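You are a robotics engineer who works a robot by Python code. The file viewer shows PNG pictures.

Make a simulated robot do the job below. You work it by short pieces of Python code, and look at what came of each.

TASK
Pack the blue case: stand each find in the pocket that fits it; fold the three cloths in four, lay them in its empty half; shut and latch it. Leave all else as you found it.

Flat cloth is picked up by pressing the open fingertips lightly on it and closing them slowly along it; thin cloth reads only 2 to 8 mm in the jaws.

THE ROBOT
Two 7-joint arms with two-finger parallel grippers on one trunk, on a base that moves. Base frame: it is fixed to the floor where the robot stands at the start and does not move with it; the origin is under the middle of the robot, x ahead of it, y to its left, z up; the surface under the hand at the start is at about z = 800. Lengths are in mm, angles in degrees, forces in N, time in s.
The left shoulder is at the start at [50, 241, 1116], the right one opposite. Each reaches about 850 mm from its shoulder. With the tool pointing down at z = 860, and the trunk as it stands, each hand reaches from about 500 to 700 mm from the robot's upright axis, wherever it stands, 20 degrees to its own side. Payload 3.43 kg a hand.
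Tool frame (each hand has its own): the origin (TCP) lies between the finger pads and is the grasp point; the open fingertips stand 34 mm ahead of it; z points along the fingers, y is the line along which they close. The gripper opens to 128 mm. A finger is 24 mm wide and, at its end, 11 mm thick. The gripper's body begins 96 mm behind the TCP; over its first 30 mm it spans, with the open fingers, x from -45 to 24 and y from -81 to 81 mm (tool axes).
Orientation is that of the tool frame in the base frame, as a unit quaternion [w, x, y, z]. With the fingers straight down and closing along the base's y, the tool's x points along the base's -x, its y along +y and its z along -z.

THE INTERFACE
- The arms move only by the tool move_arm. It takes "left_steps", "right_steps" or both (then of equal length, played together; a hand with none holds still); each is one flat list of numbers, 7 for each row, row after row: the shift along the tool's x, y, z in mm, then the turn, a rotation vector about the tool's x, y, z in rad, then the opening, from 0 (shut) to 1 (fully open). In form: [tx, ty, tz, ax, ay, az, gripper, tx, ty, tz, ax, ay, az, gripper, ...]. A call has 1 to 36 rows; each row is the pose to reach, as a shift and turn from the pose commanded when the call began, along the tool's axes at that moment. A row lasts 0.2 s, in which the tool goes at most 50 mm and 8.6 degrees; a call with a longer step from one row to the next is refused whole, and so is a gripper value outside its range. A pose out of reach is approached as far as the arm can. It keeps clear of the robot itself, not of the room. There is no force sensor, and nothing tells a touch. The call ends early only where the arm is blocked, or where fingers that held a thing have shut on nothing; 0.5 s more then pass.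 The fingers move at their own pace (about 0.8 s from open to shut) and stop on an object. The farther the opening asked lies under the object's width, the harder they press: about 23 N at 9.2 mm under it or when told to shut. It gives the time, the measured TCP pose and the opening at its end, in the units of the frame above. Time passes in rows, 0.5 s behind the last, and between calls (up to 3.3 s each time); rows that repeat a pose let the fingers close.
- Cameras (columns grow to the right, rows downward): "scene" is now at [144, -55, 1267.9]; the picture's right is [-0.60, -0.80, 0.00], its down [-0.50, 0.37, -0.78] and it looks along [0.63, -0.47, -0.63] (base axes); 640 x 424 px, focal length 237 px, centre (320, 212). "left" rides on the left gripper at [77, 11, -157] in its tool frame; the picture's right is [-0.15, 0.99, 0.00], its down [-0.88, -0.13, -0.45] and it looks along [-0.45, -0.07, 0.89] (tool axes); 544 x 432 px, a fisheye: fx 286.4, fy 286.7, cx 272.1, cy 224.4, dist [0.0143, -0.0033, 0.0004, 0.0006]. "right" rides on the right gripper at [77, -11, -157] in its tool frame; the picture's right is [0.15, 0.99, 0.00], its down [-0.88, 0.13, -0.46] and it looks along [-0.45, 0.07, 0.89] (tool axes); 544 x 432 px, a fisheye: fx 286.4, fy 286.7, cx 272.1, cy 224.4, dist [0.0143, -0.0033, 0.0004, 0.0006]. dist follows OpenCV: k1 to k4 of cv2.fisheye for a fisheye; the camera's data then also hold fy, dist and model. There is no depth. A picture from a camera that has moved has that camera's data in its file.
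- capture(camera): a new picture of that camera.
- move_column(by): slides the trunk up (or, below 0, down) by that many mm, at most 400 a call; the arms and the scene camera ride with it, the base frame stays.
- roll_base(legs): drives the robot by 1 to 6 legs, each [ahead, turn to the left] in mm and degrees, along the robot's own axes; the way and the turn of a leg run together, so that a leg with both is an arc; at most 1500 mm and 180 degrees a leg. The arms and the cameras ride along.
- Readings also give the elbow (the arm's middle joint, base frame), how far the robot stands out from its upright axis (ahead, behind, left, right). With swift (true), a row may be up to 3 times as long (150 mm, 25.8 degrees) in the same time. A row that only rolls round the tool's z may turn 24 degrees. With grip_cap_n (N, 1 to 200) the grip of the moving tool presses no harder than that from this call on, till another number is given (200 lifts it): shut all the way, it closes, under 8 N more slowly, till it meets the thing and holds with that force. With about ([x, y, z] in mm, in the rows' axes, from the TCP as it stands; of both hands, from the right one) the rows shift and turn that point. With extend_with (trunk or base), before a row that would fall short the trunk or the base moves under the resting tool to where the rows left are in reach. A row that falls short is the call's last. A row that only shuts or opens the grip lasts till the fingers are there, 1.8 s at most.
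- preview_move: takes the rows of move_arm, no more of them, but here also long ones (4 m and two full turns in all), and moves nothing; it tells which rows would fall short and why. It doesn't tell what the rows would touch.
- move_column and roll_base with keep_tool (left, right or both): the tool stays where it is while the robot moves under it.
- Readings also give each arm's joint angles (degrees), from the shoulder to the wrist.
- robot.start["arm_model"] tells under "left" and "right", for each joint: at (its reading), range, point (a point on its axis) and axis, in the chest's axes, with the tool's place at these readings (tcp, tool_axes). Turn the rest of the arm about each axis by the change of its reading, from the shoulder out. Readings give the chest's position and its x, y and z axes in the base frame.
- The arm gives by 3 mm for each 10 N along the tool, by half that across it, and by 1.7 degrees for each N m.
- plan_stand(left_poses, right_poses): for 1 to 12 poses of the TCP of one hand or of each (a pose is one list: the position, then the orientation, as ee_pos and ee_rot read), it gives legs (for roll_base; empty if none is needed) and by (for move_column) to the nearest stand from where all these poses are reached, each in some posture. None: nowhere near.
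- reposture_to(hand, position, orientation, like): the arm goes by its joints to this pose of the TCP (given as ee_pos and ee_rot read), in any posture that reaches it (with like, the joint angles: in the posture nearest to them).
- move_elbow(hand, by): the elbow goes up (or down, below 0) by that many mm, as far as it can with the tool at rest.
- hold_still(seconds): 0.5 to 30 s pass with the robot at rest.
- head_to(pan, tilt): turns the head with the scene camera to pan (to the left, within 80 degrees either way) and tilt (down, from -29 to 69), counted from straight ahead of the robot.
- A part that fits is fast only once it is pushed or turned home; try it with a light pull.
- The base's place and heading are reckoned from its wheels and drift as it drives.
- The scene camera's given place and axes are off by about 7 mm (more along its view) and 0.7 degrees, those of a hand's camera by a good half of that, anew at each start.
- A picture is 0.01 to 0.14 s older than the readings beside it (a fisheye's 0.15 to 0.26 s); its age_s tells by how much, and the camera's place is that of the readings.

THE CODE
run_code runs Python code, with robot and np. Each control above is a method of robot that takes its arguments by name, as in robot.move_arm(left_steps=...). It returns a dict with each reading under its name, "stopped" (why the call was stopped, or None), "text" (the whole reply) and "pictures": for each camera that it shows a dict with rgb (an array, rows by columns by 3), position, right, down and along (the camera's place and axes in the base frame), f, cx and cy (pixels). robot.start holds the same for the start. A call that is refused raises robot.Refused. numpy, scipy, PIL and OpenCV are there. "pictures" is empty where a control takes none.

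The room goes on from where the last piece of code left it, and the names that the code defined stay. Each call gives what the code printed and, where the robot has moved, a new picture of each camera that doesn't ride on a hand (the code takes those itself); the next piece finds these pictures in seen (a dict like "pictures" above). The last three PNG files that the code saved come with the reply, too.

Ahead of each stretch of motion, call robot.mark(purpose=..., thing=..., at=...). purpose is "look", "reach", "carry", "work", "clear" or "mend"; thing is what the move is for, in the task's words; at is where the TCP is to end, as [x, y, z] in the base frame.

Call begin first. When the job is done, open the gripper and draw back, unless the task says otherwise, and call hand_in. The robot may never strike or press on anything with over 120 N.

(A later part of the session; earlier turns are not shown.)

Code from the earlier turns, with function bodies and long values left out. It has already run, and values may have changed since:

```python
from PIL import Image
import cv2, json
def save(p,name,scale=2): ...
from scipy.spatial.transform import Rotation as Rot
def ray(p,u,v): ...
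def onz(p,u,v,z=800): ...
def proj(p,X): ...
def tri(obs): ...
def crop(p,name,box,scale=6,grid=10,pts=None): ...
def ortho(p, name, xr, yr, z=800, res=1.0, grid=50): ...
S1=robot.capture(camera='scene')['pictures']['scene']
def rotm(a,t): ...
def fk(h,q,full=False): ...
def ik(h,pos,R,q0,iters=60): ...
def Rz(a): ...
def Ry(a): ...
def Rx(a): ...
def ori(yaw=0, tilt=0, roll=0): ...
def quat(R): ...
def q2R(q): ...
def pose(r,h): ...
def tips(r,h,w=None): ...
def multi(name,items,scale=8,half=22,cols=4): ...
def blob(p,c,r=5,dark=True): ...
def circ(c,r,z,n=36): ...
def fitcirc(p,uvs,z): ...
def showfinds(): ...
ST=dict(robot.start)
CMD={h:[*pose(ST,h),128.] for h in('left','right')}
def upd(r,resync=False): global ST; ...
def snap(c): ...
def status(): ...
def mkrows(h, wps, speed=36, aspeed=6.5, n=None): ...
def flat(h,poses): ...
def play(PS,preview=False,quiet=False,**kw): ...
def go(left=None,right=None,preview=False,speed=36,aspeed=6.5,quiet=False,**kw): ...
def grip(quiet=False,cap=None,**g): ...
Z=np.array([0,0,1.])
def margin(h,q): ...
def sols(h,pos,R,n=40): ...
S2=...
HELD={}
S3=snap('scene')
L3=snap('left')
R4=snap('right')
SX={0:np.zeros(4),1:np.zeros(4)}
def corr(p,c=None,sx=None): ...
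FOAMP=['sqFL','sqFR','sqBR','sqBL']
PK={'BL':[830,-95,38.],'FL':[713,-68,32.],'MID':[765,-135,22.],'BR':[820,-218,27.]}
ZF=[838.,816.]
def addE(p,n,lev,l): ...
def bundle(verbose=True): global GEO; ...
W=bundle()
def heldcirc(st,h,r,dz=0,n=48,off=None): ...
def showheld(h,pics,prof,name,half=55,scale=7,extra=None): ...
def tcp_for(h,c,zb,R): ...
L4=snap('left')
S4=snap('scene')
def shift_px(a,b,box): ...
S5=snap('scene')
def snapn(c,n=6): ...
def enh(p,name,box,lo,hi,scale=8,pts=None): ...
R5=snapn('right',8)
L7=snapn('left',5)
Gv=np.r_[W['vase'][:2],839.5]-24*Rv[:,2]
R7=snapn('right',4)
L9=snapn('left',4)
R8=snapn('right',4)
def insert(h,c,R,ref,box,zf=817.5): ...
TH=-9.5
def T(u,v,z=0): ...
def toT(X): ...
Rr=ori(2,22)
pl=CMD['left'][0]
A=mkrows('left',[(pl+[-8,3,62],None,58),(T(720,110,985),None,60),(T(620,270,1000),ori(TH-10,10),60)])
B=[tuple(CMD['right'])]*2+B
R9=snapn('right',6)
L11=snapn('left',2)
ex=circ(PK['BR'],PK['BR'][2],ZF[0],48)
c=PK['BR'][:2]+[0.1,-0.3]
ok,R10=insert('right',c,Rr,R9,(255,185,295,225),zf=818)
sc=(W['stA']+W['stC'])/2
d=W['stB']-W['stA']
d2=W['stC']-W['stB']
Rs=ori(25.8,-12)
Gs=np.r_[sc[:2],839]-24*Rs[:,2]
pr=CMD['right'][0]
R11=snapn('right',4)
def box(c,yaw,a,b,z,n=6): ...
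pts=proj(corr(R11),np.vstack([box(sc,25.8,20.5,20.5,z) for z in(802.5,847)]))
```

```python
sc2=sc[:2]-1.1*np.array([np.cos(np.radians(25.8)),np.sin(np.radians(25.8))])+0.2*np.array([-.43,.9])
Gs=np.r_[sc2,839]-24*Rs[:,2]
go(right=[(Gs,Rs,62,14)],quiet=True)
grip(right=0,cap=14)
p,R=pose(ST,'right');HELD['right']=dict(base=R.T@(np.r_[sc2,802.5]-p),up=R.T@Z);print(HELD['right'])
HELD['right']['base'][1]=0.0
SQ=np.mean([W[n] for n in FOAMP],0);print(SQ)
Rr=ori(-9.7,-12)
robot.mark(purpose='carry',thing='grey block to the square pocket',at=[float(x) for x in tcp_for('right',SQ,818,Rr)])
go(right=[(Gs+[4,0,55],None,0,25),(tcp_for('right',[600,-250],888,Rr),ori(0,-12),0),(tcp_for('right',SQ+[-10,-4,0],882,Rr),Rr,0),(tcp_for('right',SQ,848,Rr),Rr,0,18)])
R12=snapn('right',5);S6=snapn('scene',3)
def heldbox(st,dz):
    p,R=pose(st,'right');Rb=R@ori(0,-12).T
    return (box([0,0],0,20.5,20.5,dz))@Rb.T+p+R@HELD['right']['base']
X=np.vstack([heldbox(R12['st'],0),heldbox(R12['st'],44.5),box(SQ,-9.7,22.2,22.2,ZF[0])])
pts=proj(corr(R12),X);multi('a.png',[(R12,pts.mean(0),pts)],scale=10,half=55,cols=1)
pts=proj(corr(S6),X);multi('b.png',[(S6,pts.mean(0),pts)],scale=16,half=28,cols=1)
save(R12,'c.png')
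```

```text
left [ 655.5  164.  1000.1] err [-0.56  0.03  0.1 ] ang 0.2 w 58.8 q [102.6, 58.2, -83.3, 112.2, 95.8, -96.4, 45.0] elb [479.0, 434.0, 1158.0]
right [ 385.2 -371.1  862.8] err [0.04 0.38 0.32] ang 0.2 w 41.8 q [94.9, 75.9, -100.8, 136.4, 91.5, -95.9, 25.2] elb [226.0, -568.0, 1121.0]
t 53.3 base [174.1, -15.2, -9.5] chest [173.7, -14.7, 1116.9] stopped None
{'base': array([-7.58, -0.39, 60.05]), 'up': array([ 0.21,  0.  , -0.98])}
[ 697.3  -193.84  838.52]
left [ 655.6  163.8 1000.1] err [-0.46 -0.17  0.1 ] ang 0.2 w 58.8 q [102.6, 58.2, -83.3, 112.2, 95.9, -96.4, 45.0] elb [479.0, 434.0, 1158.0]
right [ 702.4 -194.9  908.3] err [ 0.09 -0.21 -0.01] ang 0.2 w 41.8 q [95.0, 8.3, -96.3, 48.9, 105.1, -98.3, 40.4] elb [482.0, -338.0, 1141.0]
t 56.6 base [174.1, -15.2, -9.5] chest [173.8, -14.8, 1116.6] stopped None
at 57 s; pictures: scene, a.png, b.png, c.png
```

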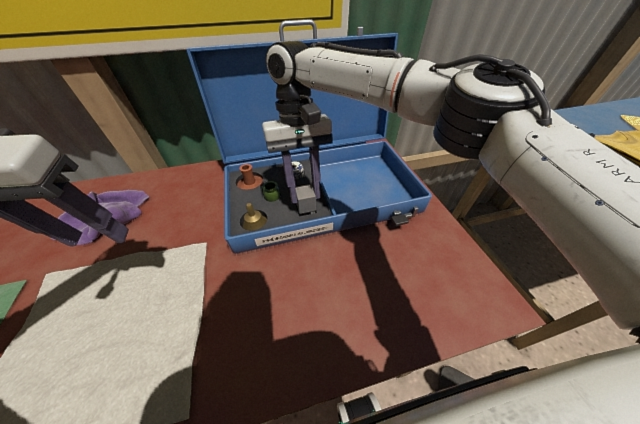

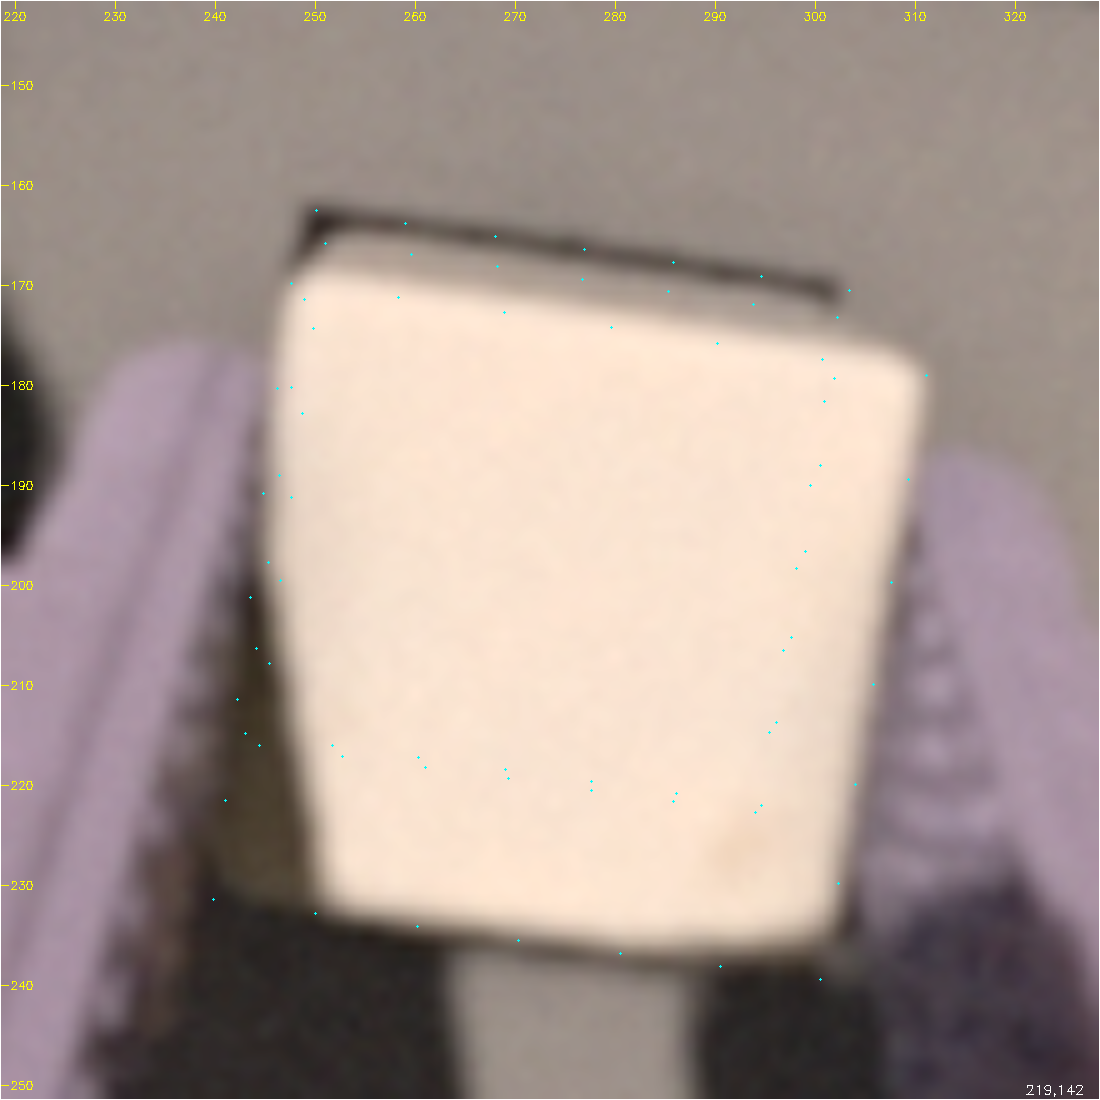

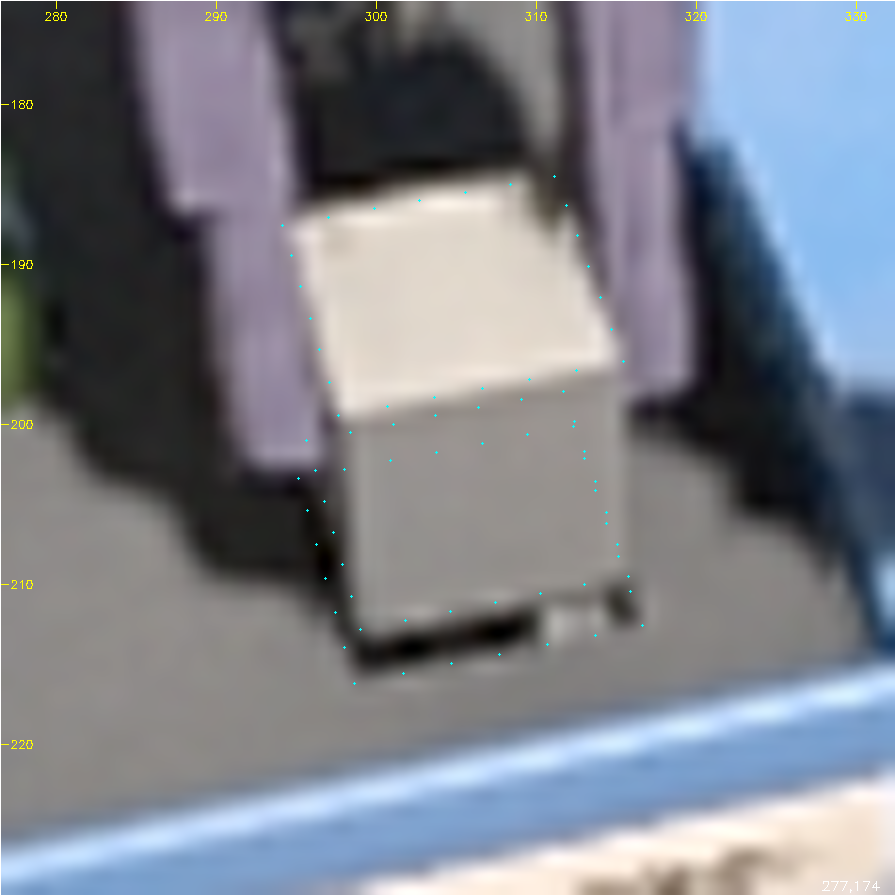

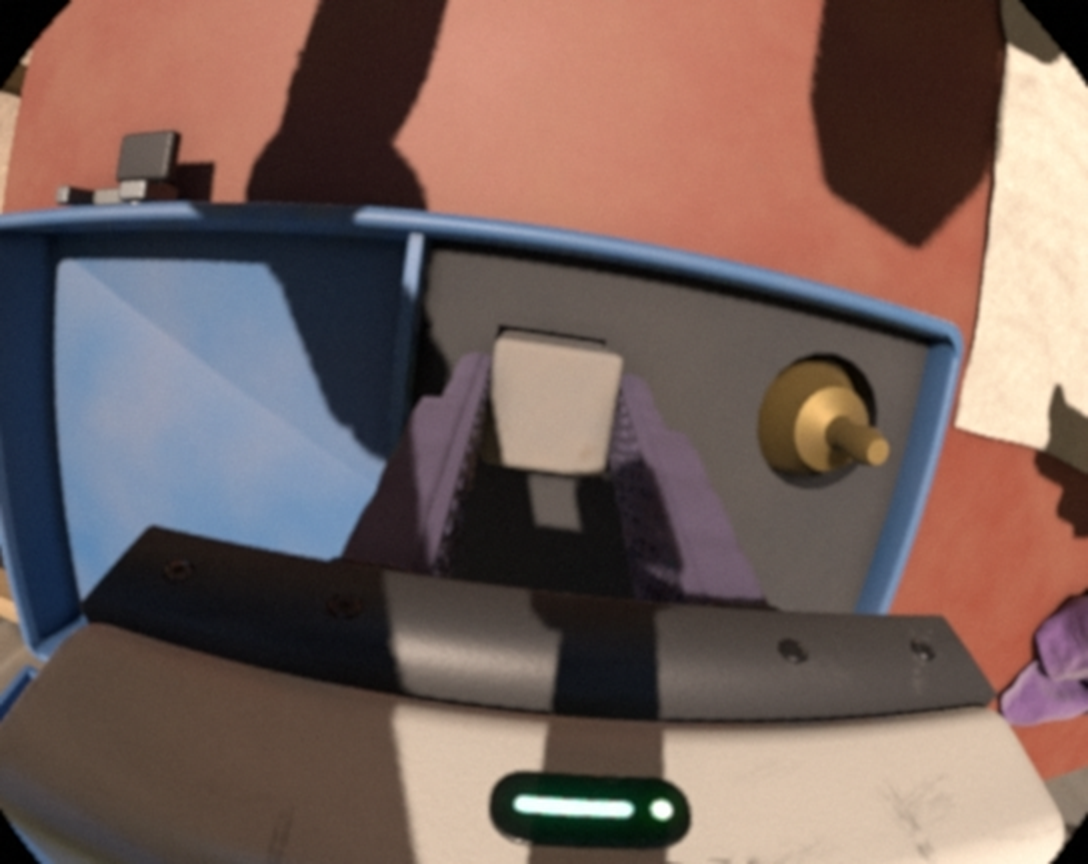

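```python
c=SQ[:2]+T(0.4,-0.3)[:2]
ok,R13=insert('right',c,Rr,R12,(285,168,318,243),zf=817.8)
save(R13,'a.png')
for nm,p in[('L11',L11),('S6',S6),('L4',L4),('R12',R12)]: pass
```

```text
entry (0, 0, 0.99) 0.9904079492357596 -0.009592050764240412
left [ 655.6  163.9 1000. ] err [-0.46 -0.07  0.  ] ang 0.2 w 58.8 q [102.6, 58.2, -83.3, 112.2, 95.9, -96.4, 45.0] elb [479.0, 434.0, 1158.0]
right [ 702.9 -195.3  878.9] err [ 0.25 -0.25  0.79] ang 0.2 w 41.8 q [92.1, 8.3, -96.6, 48.8, 103.4, -95.9, 40.1] elb [483.0, -338.0, 1126.0]
t 58.3 base [174.1, -15.2, -9.5] chest [173.9, -14.8, 1116.6] stopped None
down (0, 0, 0.99)
at 58 s; pictures: scene, a.png
```

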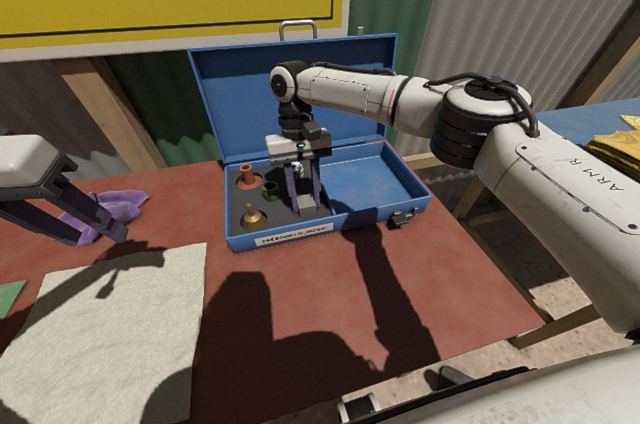

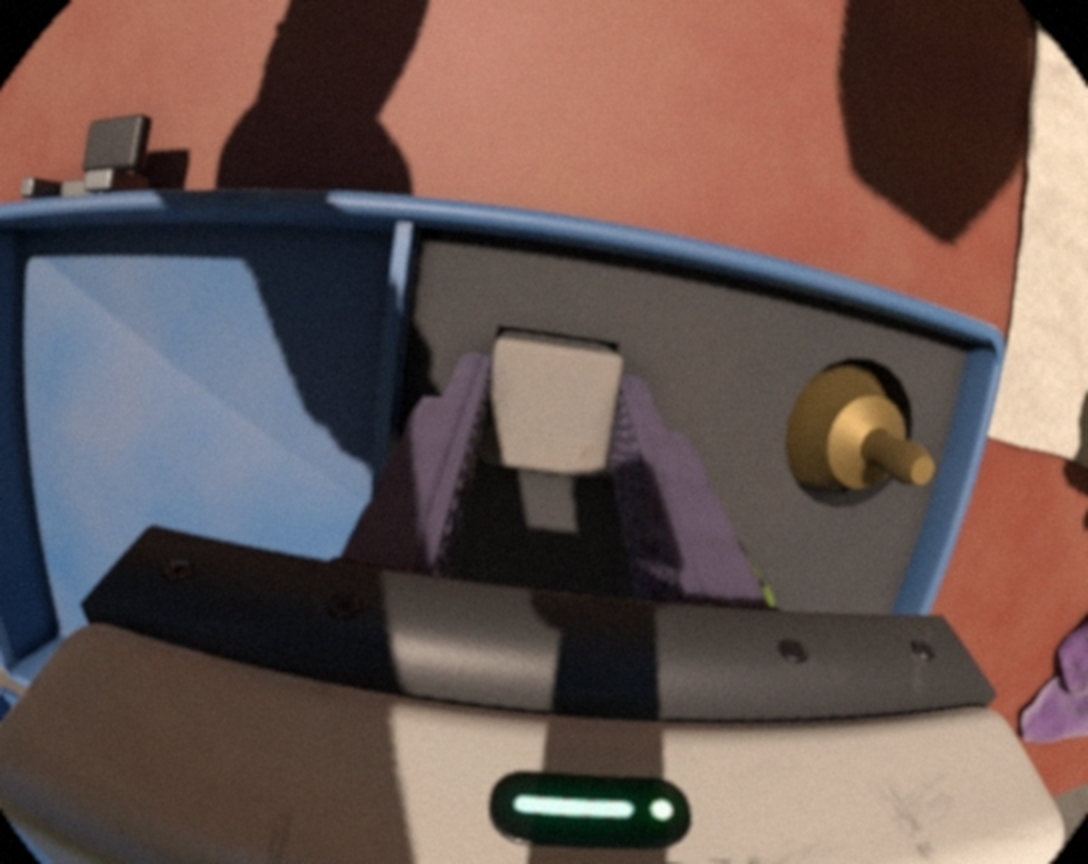

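```python
pr=CMD['right'][0]
robot.mark(purpose='clear',thing='grey block',at=[float(x) for x in T(560,-200,1000)])
grip(right=56,quiet=True)
go(right=[(pr+[0,0,60],None,58),(T(560,-200,1000),ori(TH+15,5),60)])
S7=snapn('scene',4)
def orthoT(p,name,ur,vr,z=803,res=1.0,grid=50,pts=None):
    q=corr(p);us=np.arange(ur[1],ur[0],-res);vs=np.arange(vr[1],vr[0],-res)
    U,V=np.meshgrid(us,vs,indexing='ij');Wd=np.stack([U,V,np.full_like(U,z)],-1)@Rz(TH).T
    uv=proj(q,Wd).astype(np.float32);uv[((Wd-q['position'])@q['along'])<=1]=-10
    im=cv2.remap(p['rgb'],uv[...,0],uv[...,1],cv2.INTER_CUBIC).copy();raw=im.copy()
    if grid:
        for x in range(int(np.ceil(ur[0]/grid))*grid,int(ur[1]),grid):
            r=int((ur[1]-x)/res);cv2.putText(im,str(x),(2,r+4),0,0.45,(255,255,0),1)
            for y in range(int(np.ceil(vr[0]/grid))*grid,int(vr[1]),grid): cv2.drawMarker(im,(int((vr[1]-y)/res),r),(0,200,255),cv2.MARKER_CROSS,5,1)
        for y in range(int(np.ceil(vr[0]/grid))*grid,int(vr[1]),grid): cv2.putText(im,str(y),(int((vr[1]-y)/res)-12,12),0,0.45,(255,255,0),1)
    if pts is not None:
        for a in pts: cv2.circle(im,(int((vr[1]-a[1])/res),int((ur[1]-a[0])/res)),3,(255,0,0),-1)
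    if name: Image.fromarray(im).save(name)
    return im
orthoT(S2,'a.png',(320,1080),(-450,1000),res=1.0)
it=[]
for p in(S3,S1,L3,R5,L11,R4):
    uv=proj(corr(p),T(830,425,820));it.append((p,uv,None))
multi('m.png',it,scale=4,half=62,cols=3)
```

```text
left [ 655.7  164.2 1000. ] err [-0.36  0.23  0.  ] ang 0.2 w 58.8 q [102.6, 58.2, -83.3, 112.1, 95.9, -96.4, 45.0] elb [479.0, 435.0, 1158.0]
right [ 519.1 -288.7 1000.8] err [-0.21  0.98  0.8 ] ang 0.1 w 58.8 q [110.0, 54.5, -89.2, 120.2, 104.7, -95.7, 51.4] elb [323.0, -529.0, 1184.0]
t 61.2 base [174.1, -15.2, -9.5] chest [173.9, -14.6, 1116.5] stopped None
at 61 s; pictures: scene, a.png, m.png
```

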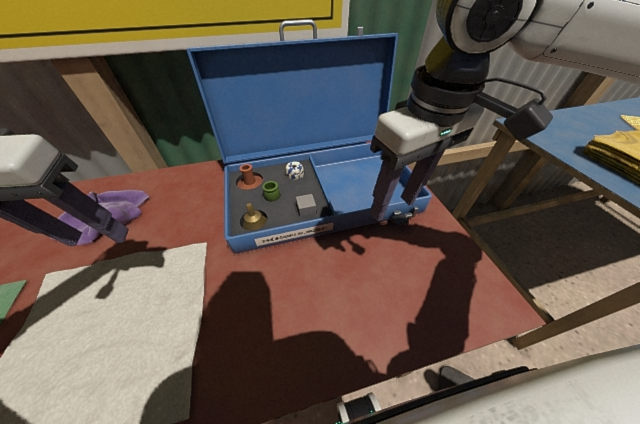

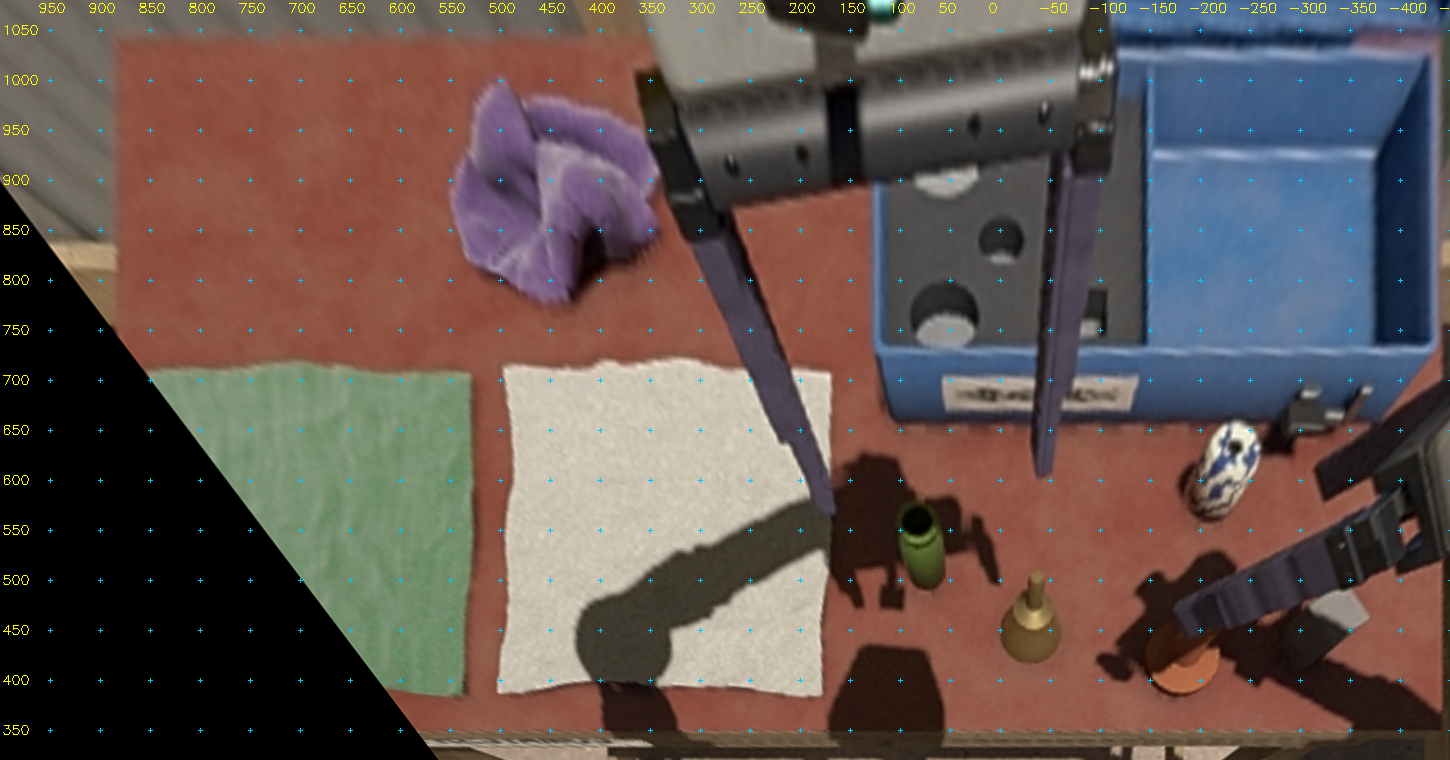

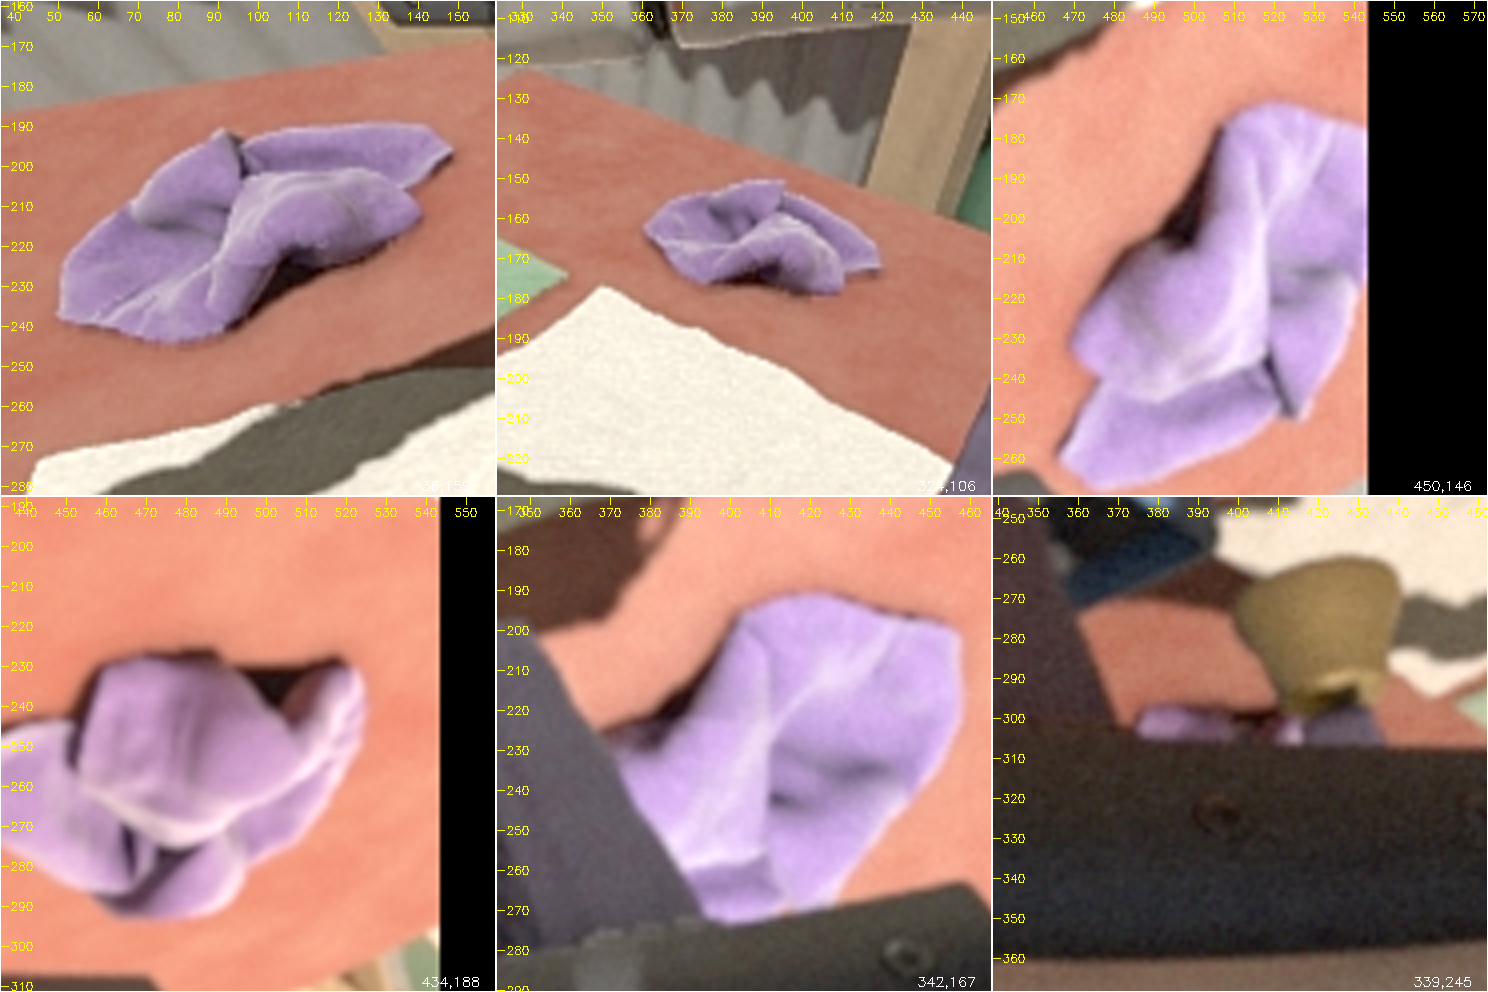

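```python
def track(h,poses,q0,stand,dz=0):
    q=np.array(q0,float);out=[];pl=Rl_=None
    for nm,p,R in poses:
        p=np.array(p,float)-[stand[0],stand[1],1116+dz]
        if pl is None: pl,Rl_=fk(h,q)
        rv=Rot.from_matrix(Rl_.T@R).as_rotvec()
        for s in np.linspace(0,1,9)[1:]:
            q,e=ik(h,pl+s*(p-pl),Rl_@Rot.from_rotvec(s*rv).as_matrix(),q,25)
        pl,Rl_=p,R
        print(h,nm,'e %.1f'%e,'margin %.0f'%margin(h,q).min(),np.round(q))
    return q
stand=(110,205)
track('right',[('near',(405,195,837),ori(90,12)),('top',(540,195,960),ori(90,12)),('far',(685,190,845),ori(90,12)),('f2',(630,185,837),ori(0,0)),('pk',(630,335,837),ori(0,10)),('air',(650,0,1040),ori(60,10,-20)),('case0',(840,-255,1010),ori(90,0,-42)),('case1',(700,-255,860),ori(90,0,-30))],ST['right_joint angles'],stand)
track('left',[('near',(405,480,837),ori(-90,12)),('top',(540,480,960),ori(-90,12)),('far',(690,478,845),ori(-90,12)),('f2',(630,480,837),ori(0,0)),('f2e',(630,200,850),ori(0,0,-20)),('green',(545,555,837),ori(-90,0)),('green2',(545,200,837),ori(-90,0)),('purple',(790,500,840),ori(0,25))],ST['left_joint angles'],stand)
print(ori(90,0,-30)[:,2])
for nm,uv,z in[('FRin',(428.7,194),858),('BRin',None,0)][:1]: print(toT(onz(corr(S3),*uv,z)))
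crop(S3,'a.png',(290,120,450,250),scale=8)
```

```text
right near e 0.0 margin 17 [ 89.  25. -99. 127.  81. -72.  13.]
right top e 0.0 margin 32 [ 99.  23. -87.  99. 102. -83. -14.]
right far e 0.0 margin 32 [ 87.   9. -92.  57.  97. -77. -44.]
right f2 e 0.0 margin 32 [  91.    9. -100.   71.   94.  -81.   61.]
right pk e 0.0 margin 6 [  90.  -17. -101.   50.   88.  -77.   68.]
right air e 0.0 margin 29 [115.  42. -97.  99.  90. -86.  -2.]
right case0 e 0.2 margin 48 [100.  47. -95.  50.  91. -54. -87.]
right case1 e 0.0 margin 44 [  93.   68. -103.   85.   82.  -51.  -70.]
left near e 0.0 margin 7 [ 82.  85. -93. 137.  89. -73. -39.]
left top e 0.0 margin 23 [ 96.  64. -83. 107. 105. -92. -46.]
left far e 0.0 margin 33 [ 85.  40. -88.  64.  98. -82. -67.]
left f2 e 0.0 margin 31 [ 88.  46. -95.  86.  89. -84.  40.]
left f2e e 0.0 margin 42 [ 83.  19. -88.  78.  95. -72.  57.]
left green e 0.0 margin 31 [ 85.  67. -92. 105.  87. -84. -52.]
left green2 e 0.0 margin 28 [ 85.  12. -92.  90.  85. -87. -11.]
left purple e 0.1 margin 51 [ 80.  37. -85.  65.  71. -64.  30.]
[ 0.5  -0.   -0.87]
[ 666.35 -377.82  858.  ]
at 61 s; pictures: a.png
```

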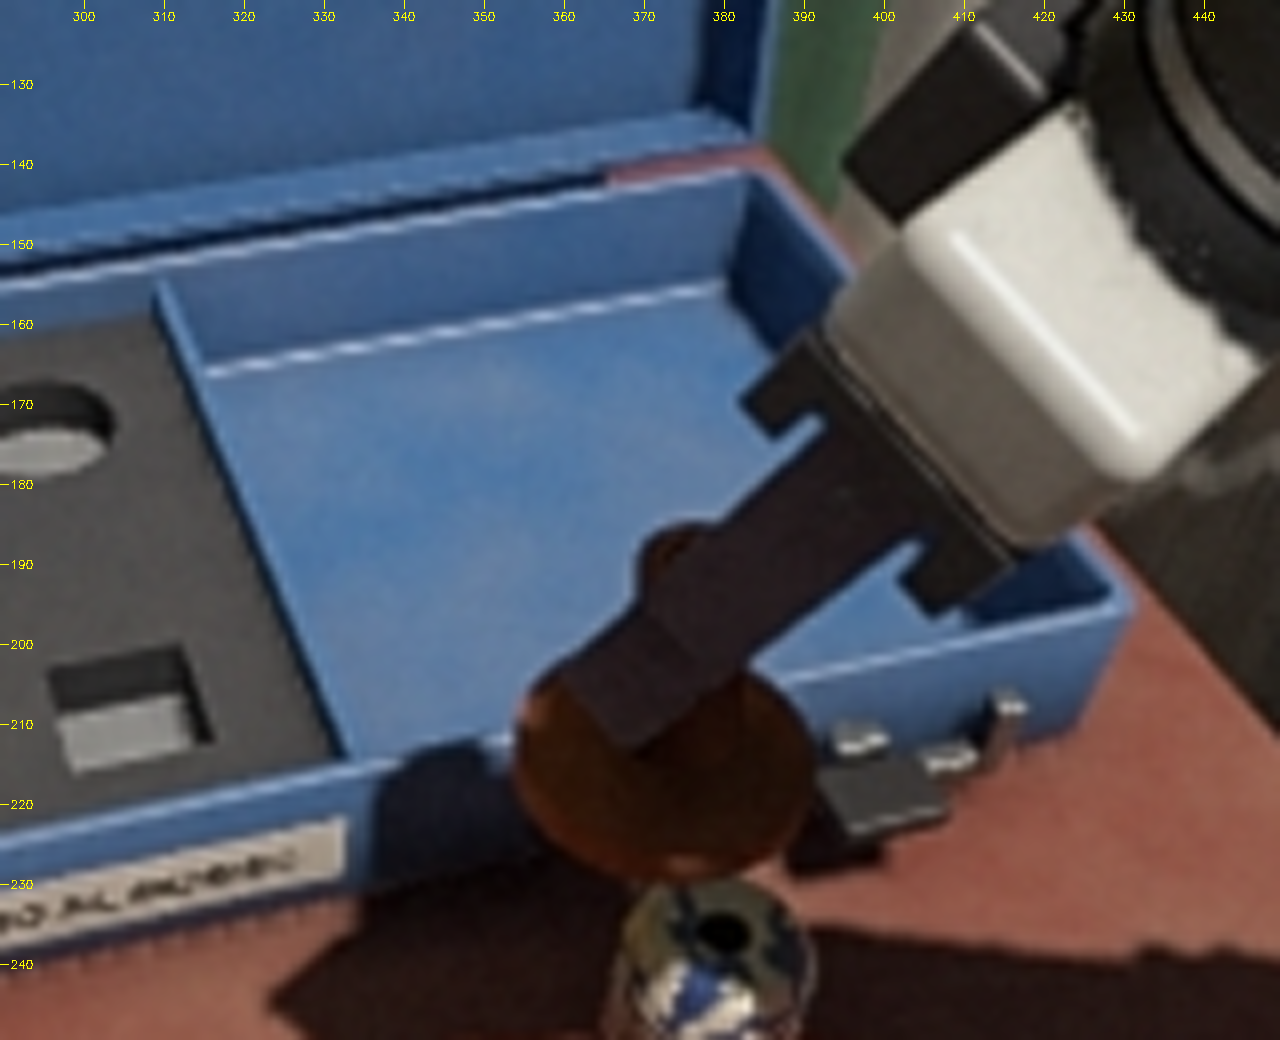

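```python
for nm,uv,z in[('BRin',(382.5,140.7),858),('divB',(310.5,154.5),858),('divF',(334,214),858)]: print(nm,toT(onz(corr(S3),*uv,z)))
for z in(804,808,812): print('floor',z,toT(onz(corr(S3),380,155.5,z)),toT(onz(corr(S3),315,166.3,z)))
robot.mark(purpose='look',thing='the floor to the left, before rolling to the cloths',at=[float(x) for x in CMD['left'][0]])
r=robot.head_to(pan=78,tilt=35);upd(r)
crop(S3,'a.png',(270,10,410,60),scale=10);crop(S2,'b.png',(310,0,450,50),scale=10)
```

```text
BRin [ 923.16 -374.    858.  ]
divB [ 909.98 -134.94  858.  ]
divF [ 664.81 -131.24  858.  ]
floor 804 [ 920.64 -374.98  804.  ] [ 920.96 -150.49  804.  ]
floor 808 [ 915.43 -371.77  808.  ] [ 915.75 -149.24  808.  ]
floor 812 [ 910.23 -368.57  812.  ] [ 910.54 -147.99  812.  ]
at 63 s; pictures: scene, a.png, b.png
```

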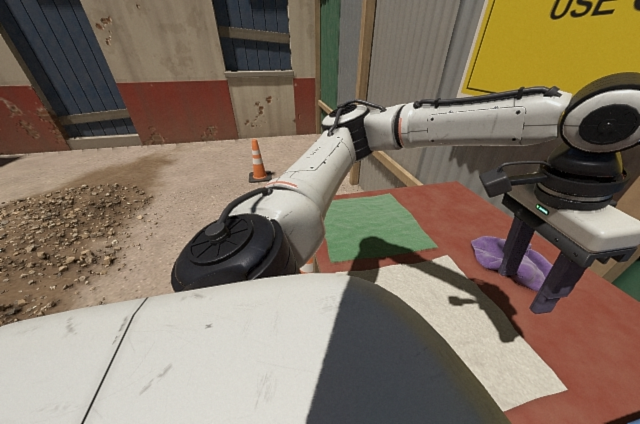

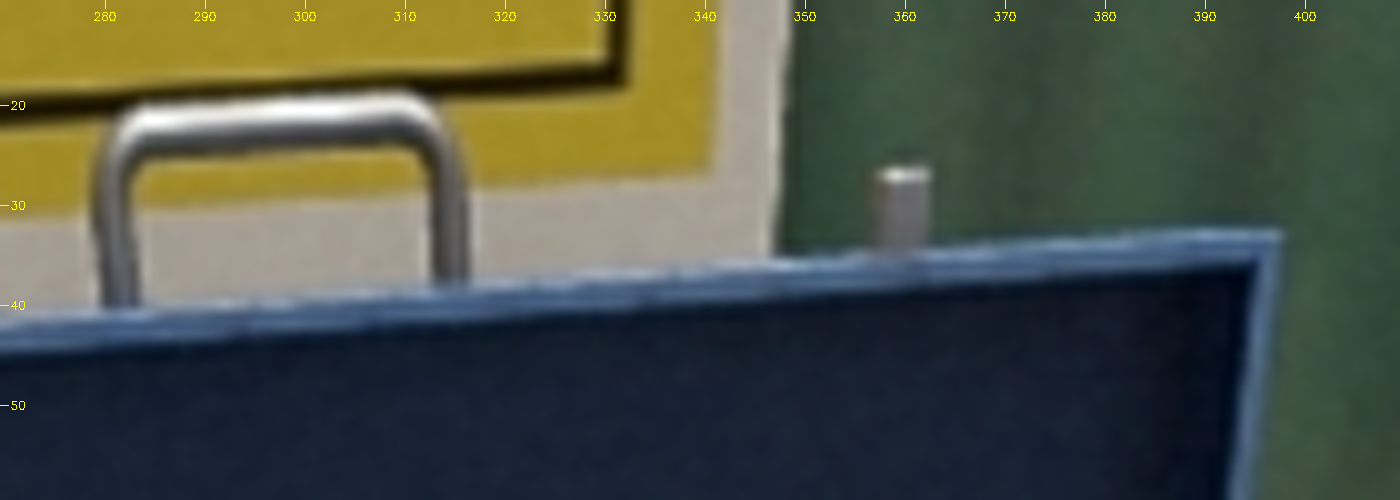

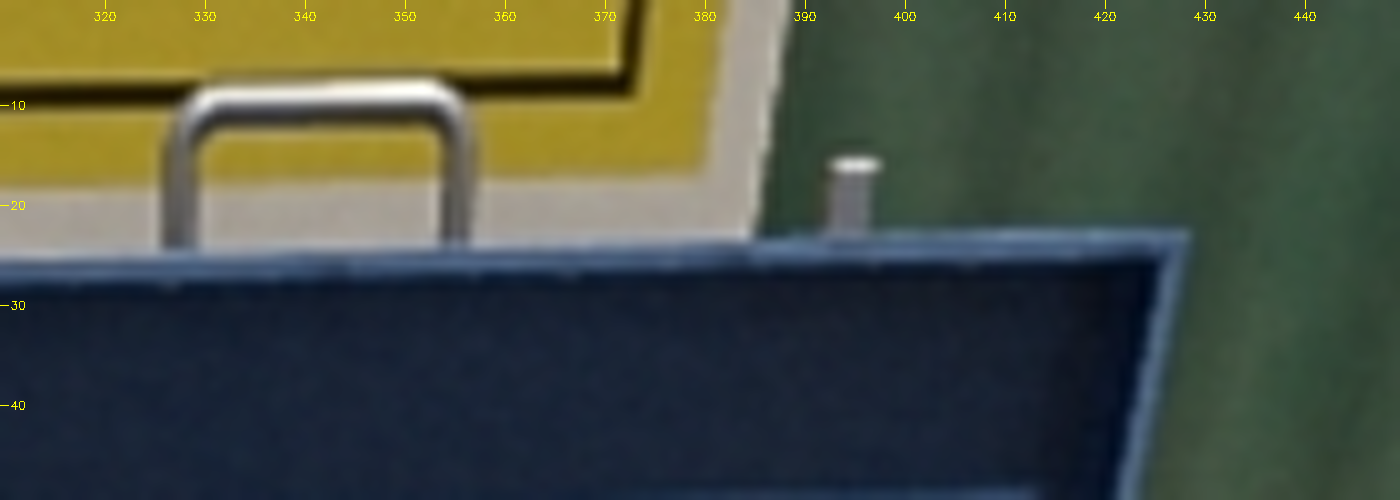

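```python
S8=seen['scene'];S8['cam']='scene';S8['stand']=1
for p in(S4,S5,S6,S7,L4,L7,L9,L11,R5,R7,R8,R9,R11,R12,R13): p['stand']=1
robot.mark(purpose='reach',thing='white cloth',at=[float(x) for x in T(496,-10,1000)])
r=robot.roll_base(legs=[[-139,0],[35,80],[151,0],[35,-80]]);upd(r,True);print(r['text'])
r=robot.head_to(pan=10,tilt=52);upd(r,True)
STAND=2;SX[2]=np.zeros(4)
S9=snapn('scene',3);L12=snapn('left',2);R14=snapn('right',2)
for p in(S9,L12,R14):p['stand']=2
print(toT([*ST['robot x, y, heading'][:2],0]))
orthoT(S9,'a.png',(320,1080),(-450,1000),res=1.0);save(L12,'b.png');save(R14,'c.png')
```

```text
t: 72.5
left_ee_pos: [635.0, 347.2, 1000.1]
left_ee_rot: [0.086, 0.178, 0.98, -0.016]
left_width: 58.8
left_joint angles: [102.5, 58.1, -83.1, 112.2, 95.8, -96.5, 45.1]
left_elbow: [465.0, 621.0, 1158.0]
right_ee_pos: [489.0, -102.5, 1000.5]
right_ee_rot: [0.044, -0.037, 0.998, 0.001]
right_width: 58.8
right_joint angles: [109.8, 54.5, -89.1, 120.1, 104.6, -95.8, 51.4]
right_elbow: [288.0, -339.0, 1183.0]
trunk travel left (down, up): [-288.0, 113.0]
robot x, y, heading: [148.4, 176.6, -11.0]
stands out: [470.0, 280.0, 560.0, 540.0]
chest position: [149.7, 179.2, 1116.5]
chest axes: [[0.9818, -0.1898, -0.0001], [0.1898, 0.9818, -0.0001], [0.0001, 0.0001, 1.0]]
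head pan, tilt: [78.0, 35.0]
[117.22 198.67   0.  ]
at 74 s; pictures: scene, a.png, b.png, c.png
```

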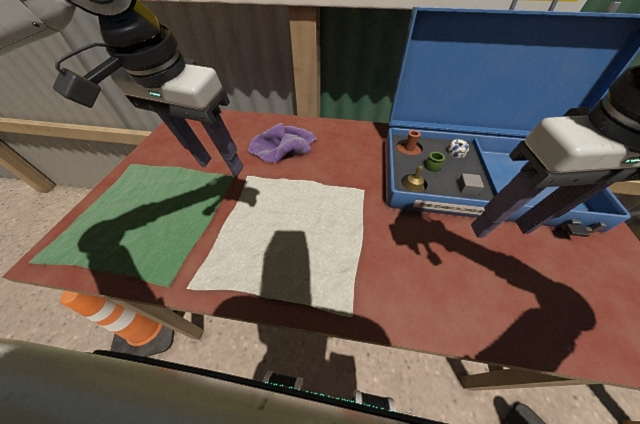

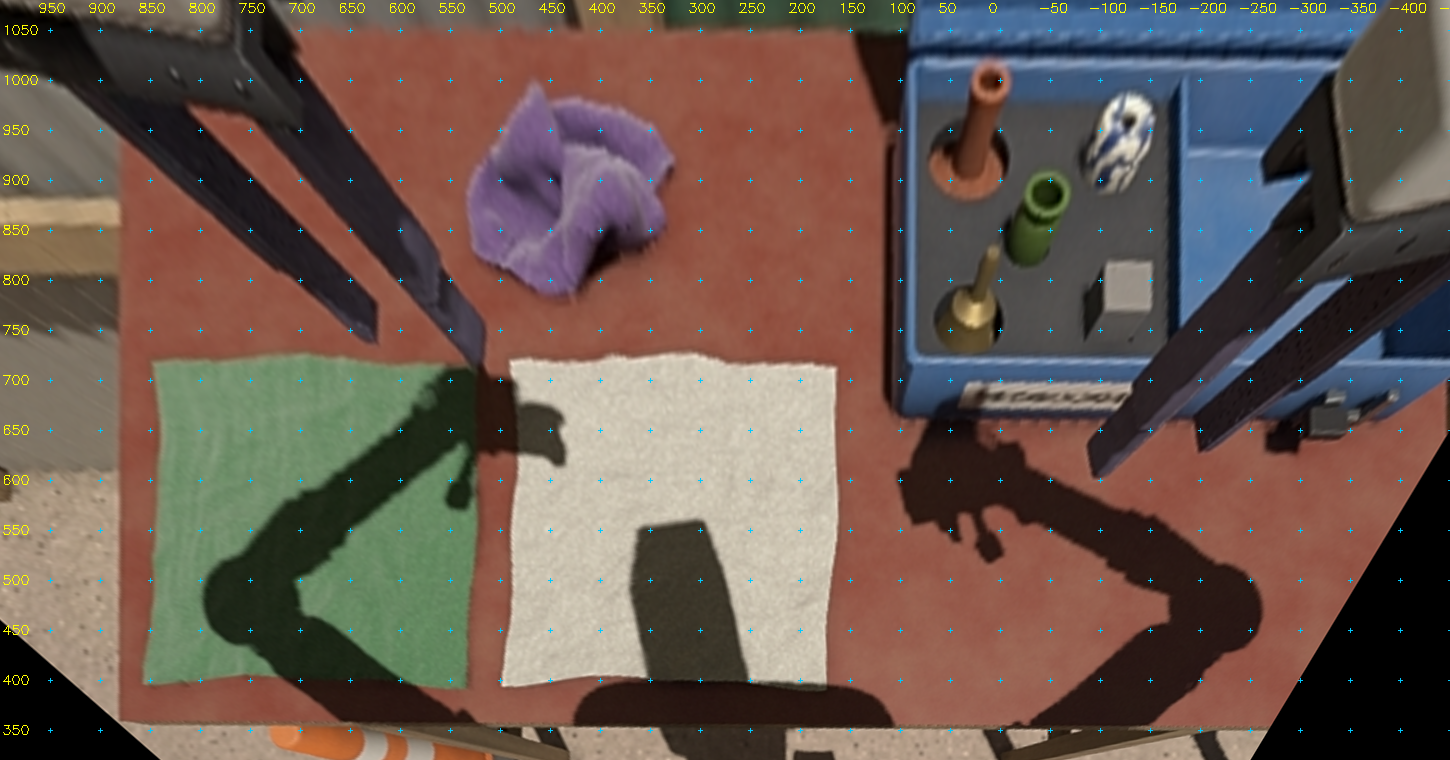

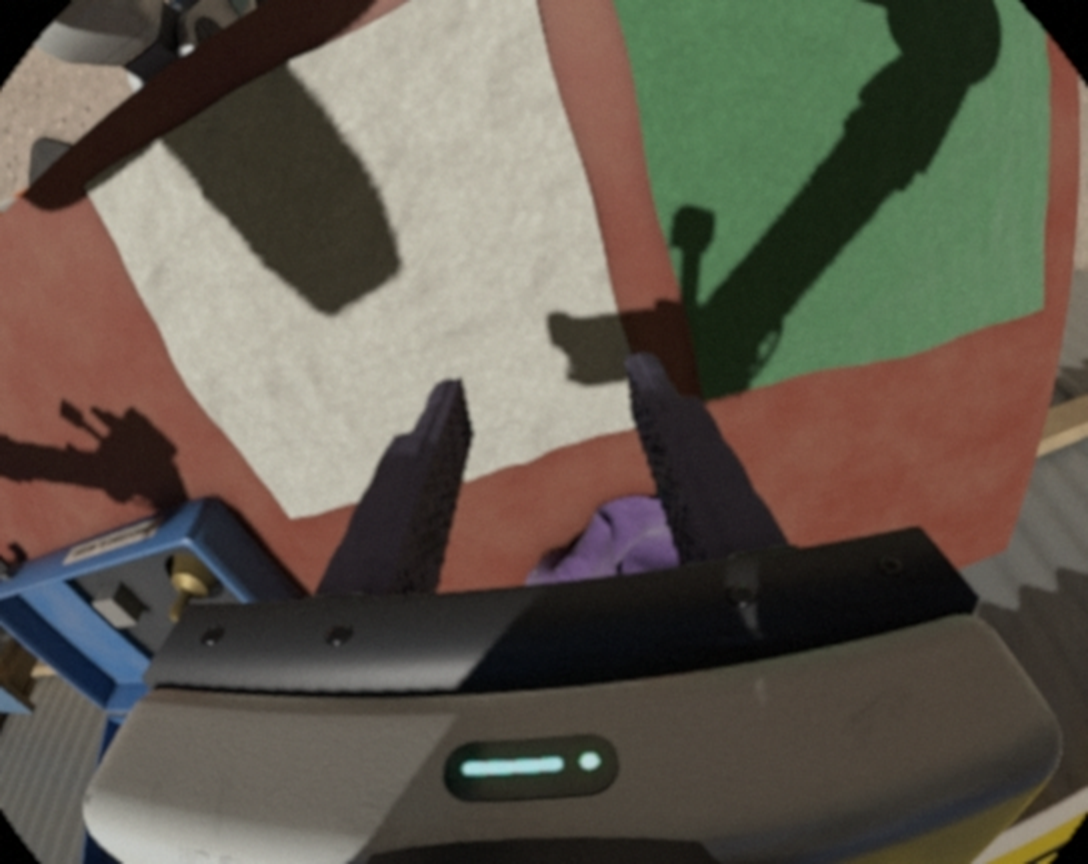

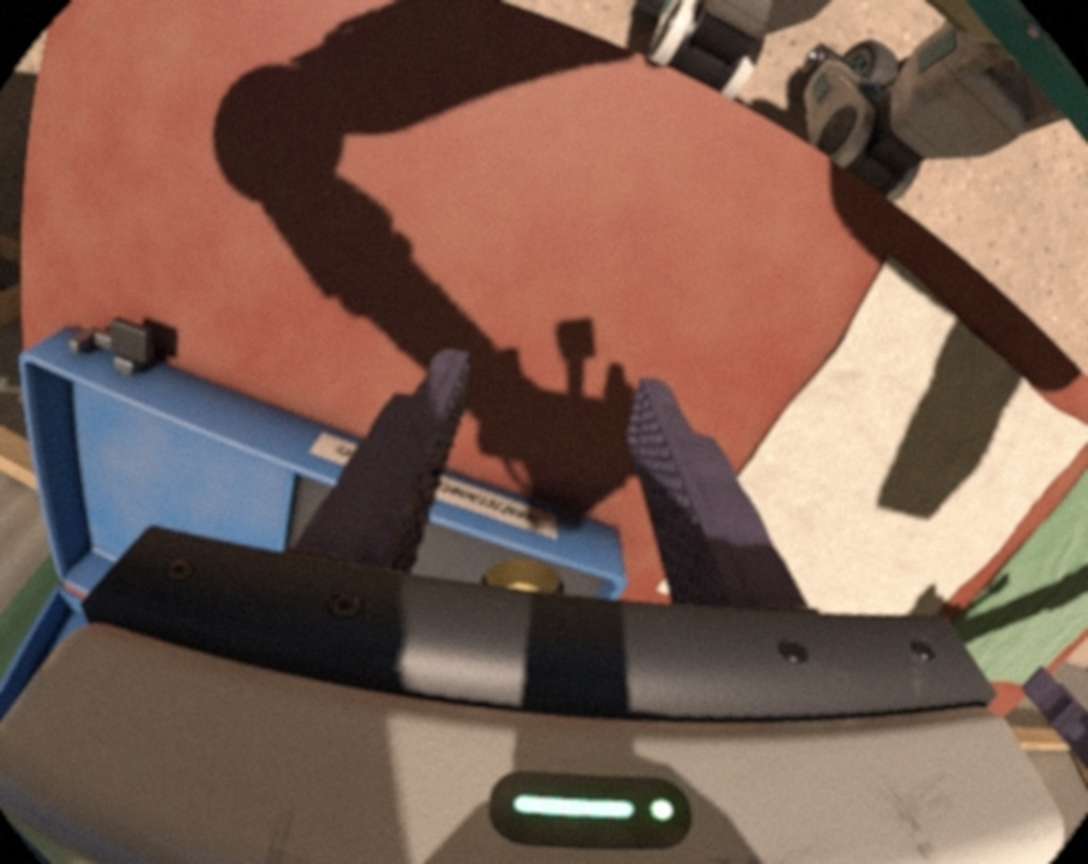

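```python
d=T(5,-4.5);SX[1]=np.array([d[0],d[1],0,0]);SX[0]=SX[0]+SX[1]
def oT(yaw=0,tilt=0,roll=0): return ori(yaw+TH,tilt,roll)
def tipT(u,v,z,R): return T(u,v,z)-34*R[:,2]      # TCP for the fingertips' middle at (u,v,z)
def fl(x): return [float(a) for a in x]
RL,RR=oT(-90),oT(90)
gL=(394+25,498-19);gR=(391+25,175+19)
A=[(tipT(470,470,915,RL),oT(-60,4),50),(tipT(*gL,835,RL),RL,46)]
B=[(tipT(460,120,915,RR),oT(60,2),50),(tipT(*gR,835,RR),RR,46)]
go(left=A+[(tipT(*gL,801,RL),RL,46)],right=B+[(tipT(*gR,801,RR),RR,46)],preview=True)
```

```text
14 rows; every row is in reach
at 74 s; pictures: scene
```

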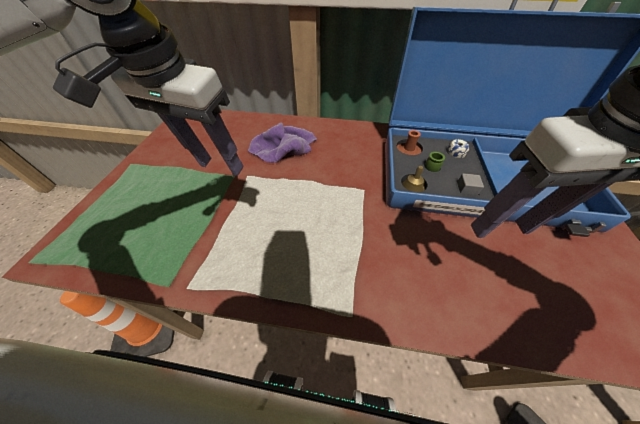

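```python
robot.mark(purpose='reach',thing='white cloth, near corners',at=fl(tipT(*gR,801,RR)))
go(left=A,right=B)
def snaps(n=2):
    out=[snapn(c,n) for c in('scene','left','right')]
    for p in out:p['stand']=STAND
    return out
S10,L13,R15=snaps()
save(L13,'a.png');save(R15,'b.png')
a=orthoT(L13,None,(340,560),(400,620),res=0.4,grid=20);b=orthoT(R15,None,(340,560),(60,280),res=0.4,grid=20)
Image.fromarray(np.hstack([a,b])).save('c.png')
```

```text
left [492.2 403.  869.2] err [-0.11 -0.28  0.2 ] ang 0.3 w 46.8 q [84.8, 77.7, -87.2, 139.5, 87.7, -89.5, -26.8] elb [385.0, 683.0, 1110.0]
right [442.7 121.8 868.1] err [ 0.39 -0.88 -0.9 ] ang 0.2 w 47.8 q [94.3, 13.5, -96.0, 118.6, 91.2, -83.5, 13.3] elb [443.0, -177.0, 1137.0]
t 77.9 base [148.4, 176.6, -11.1] chest [149.7, 179.1, 1116.4] stopped None
at 78 s; pictures: scene, a.png, b.png, c.png
```

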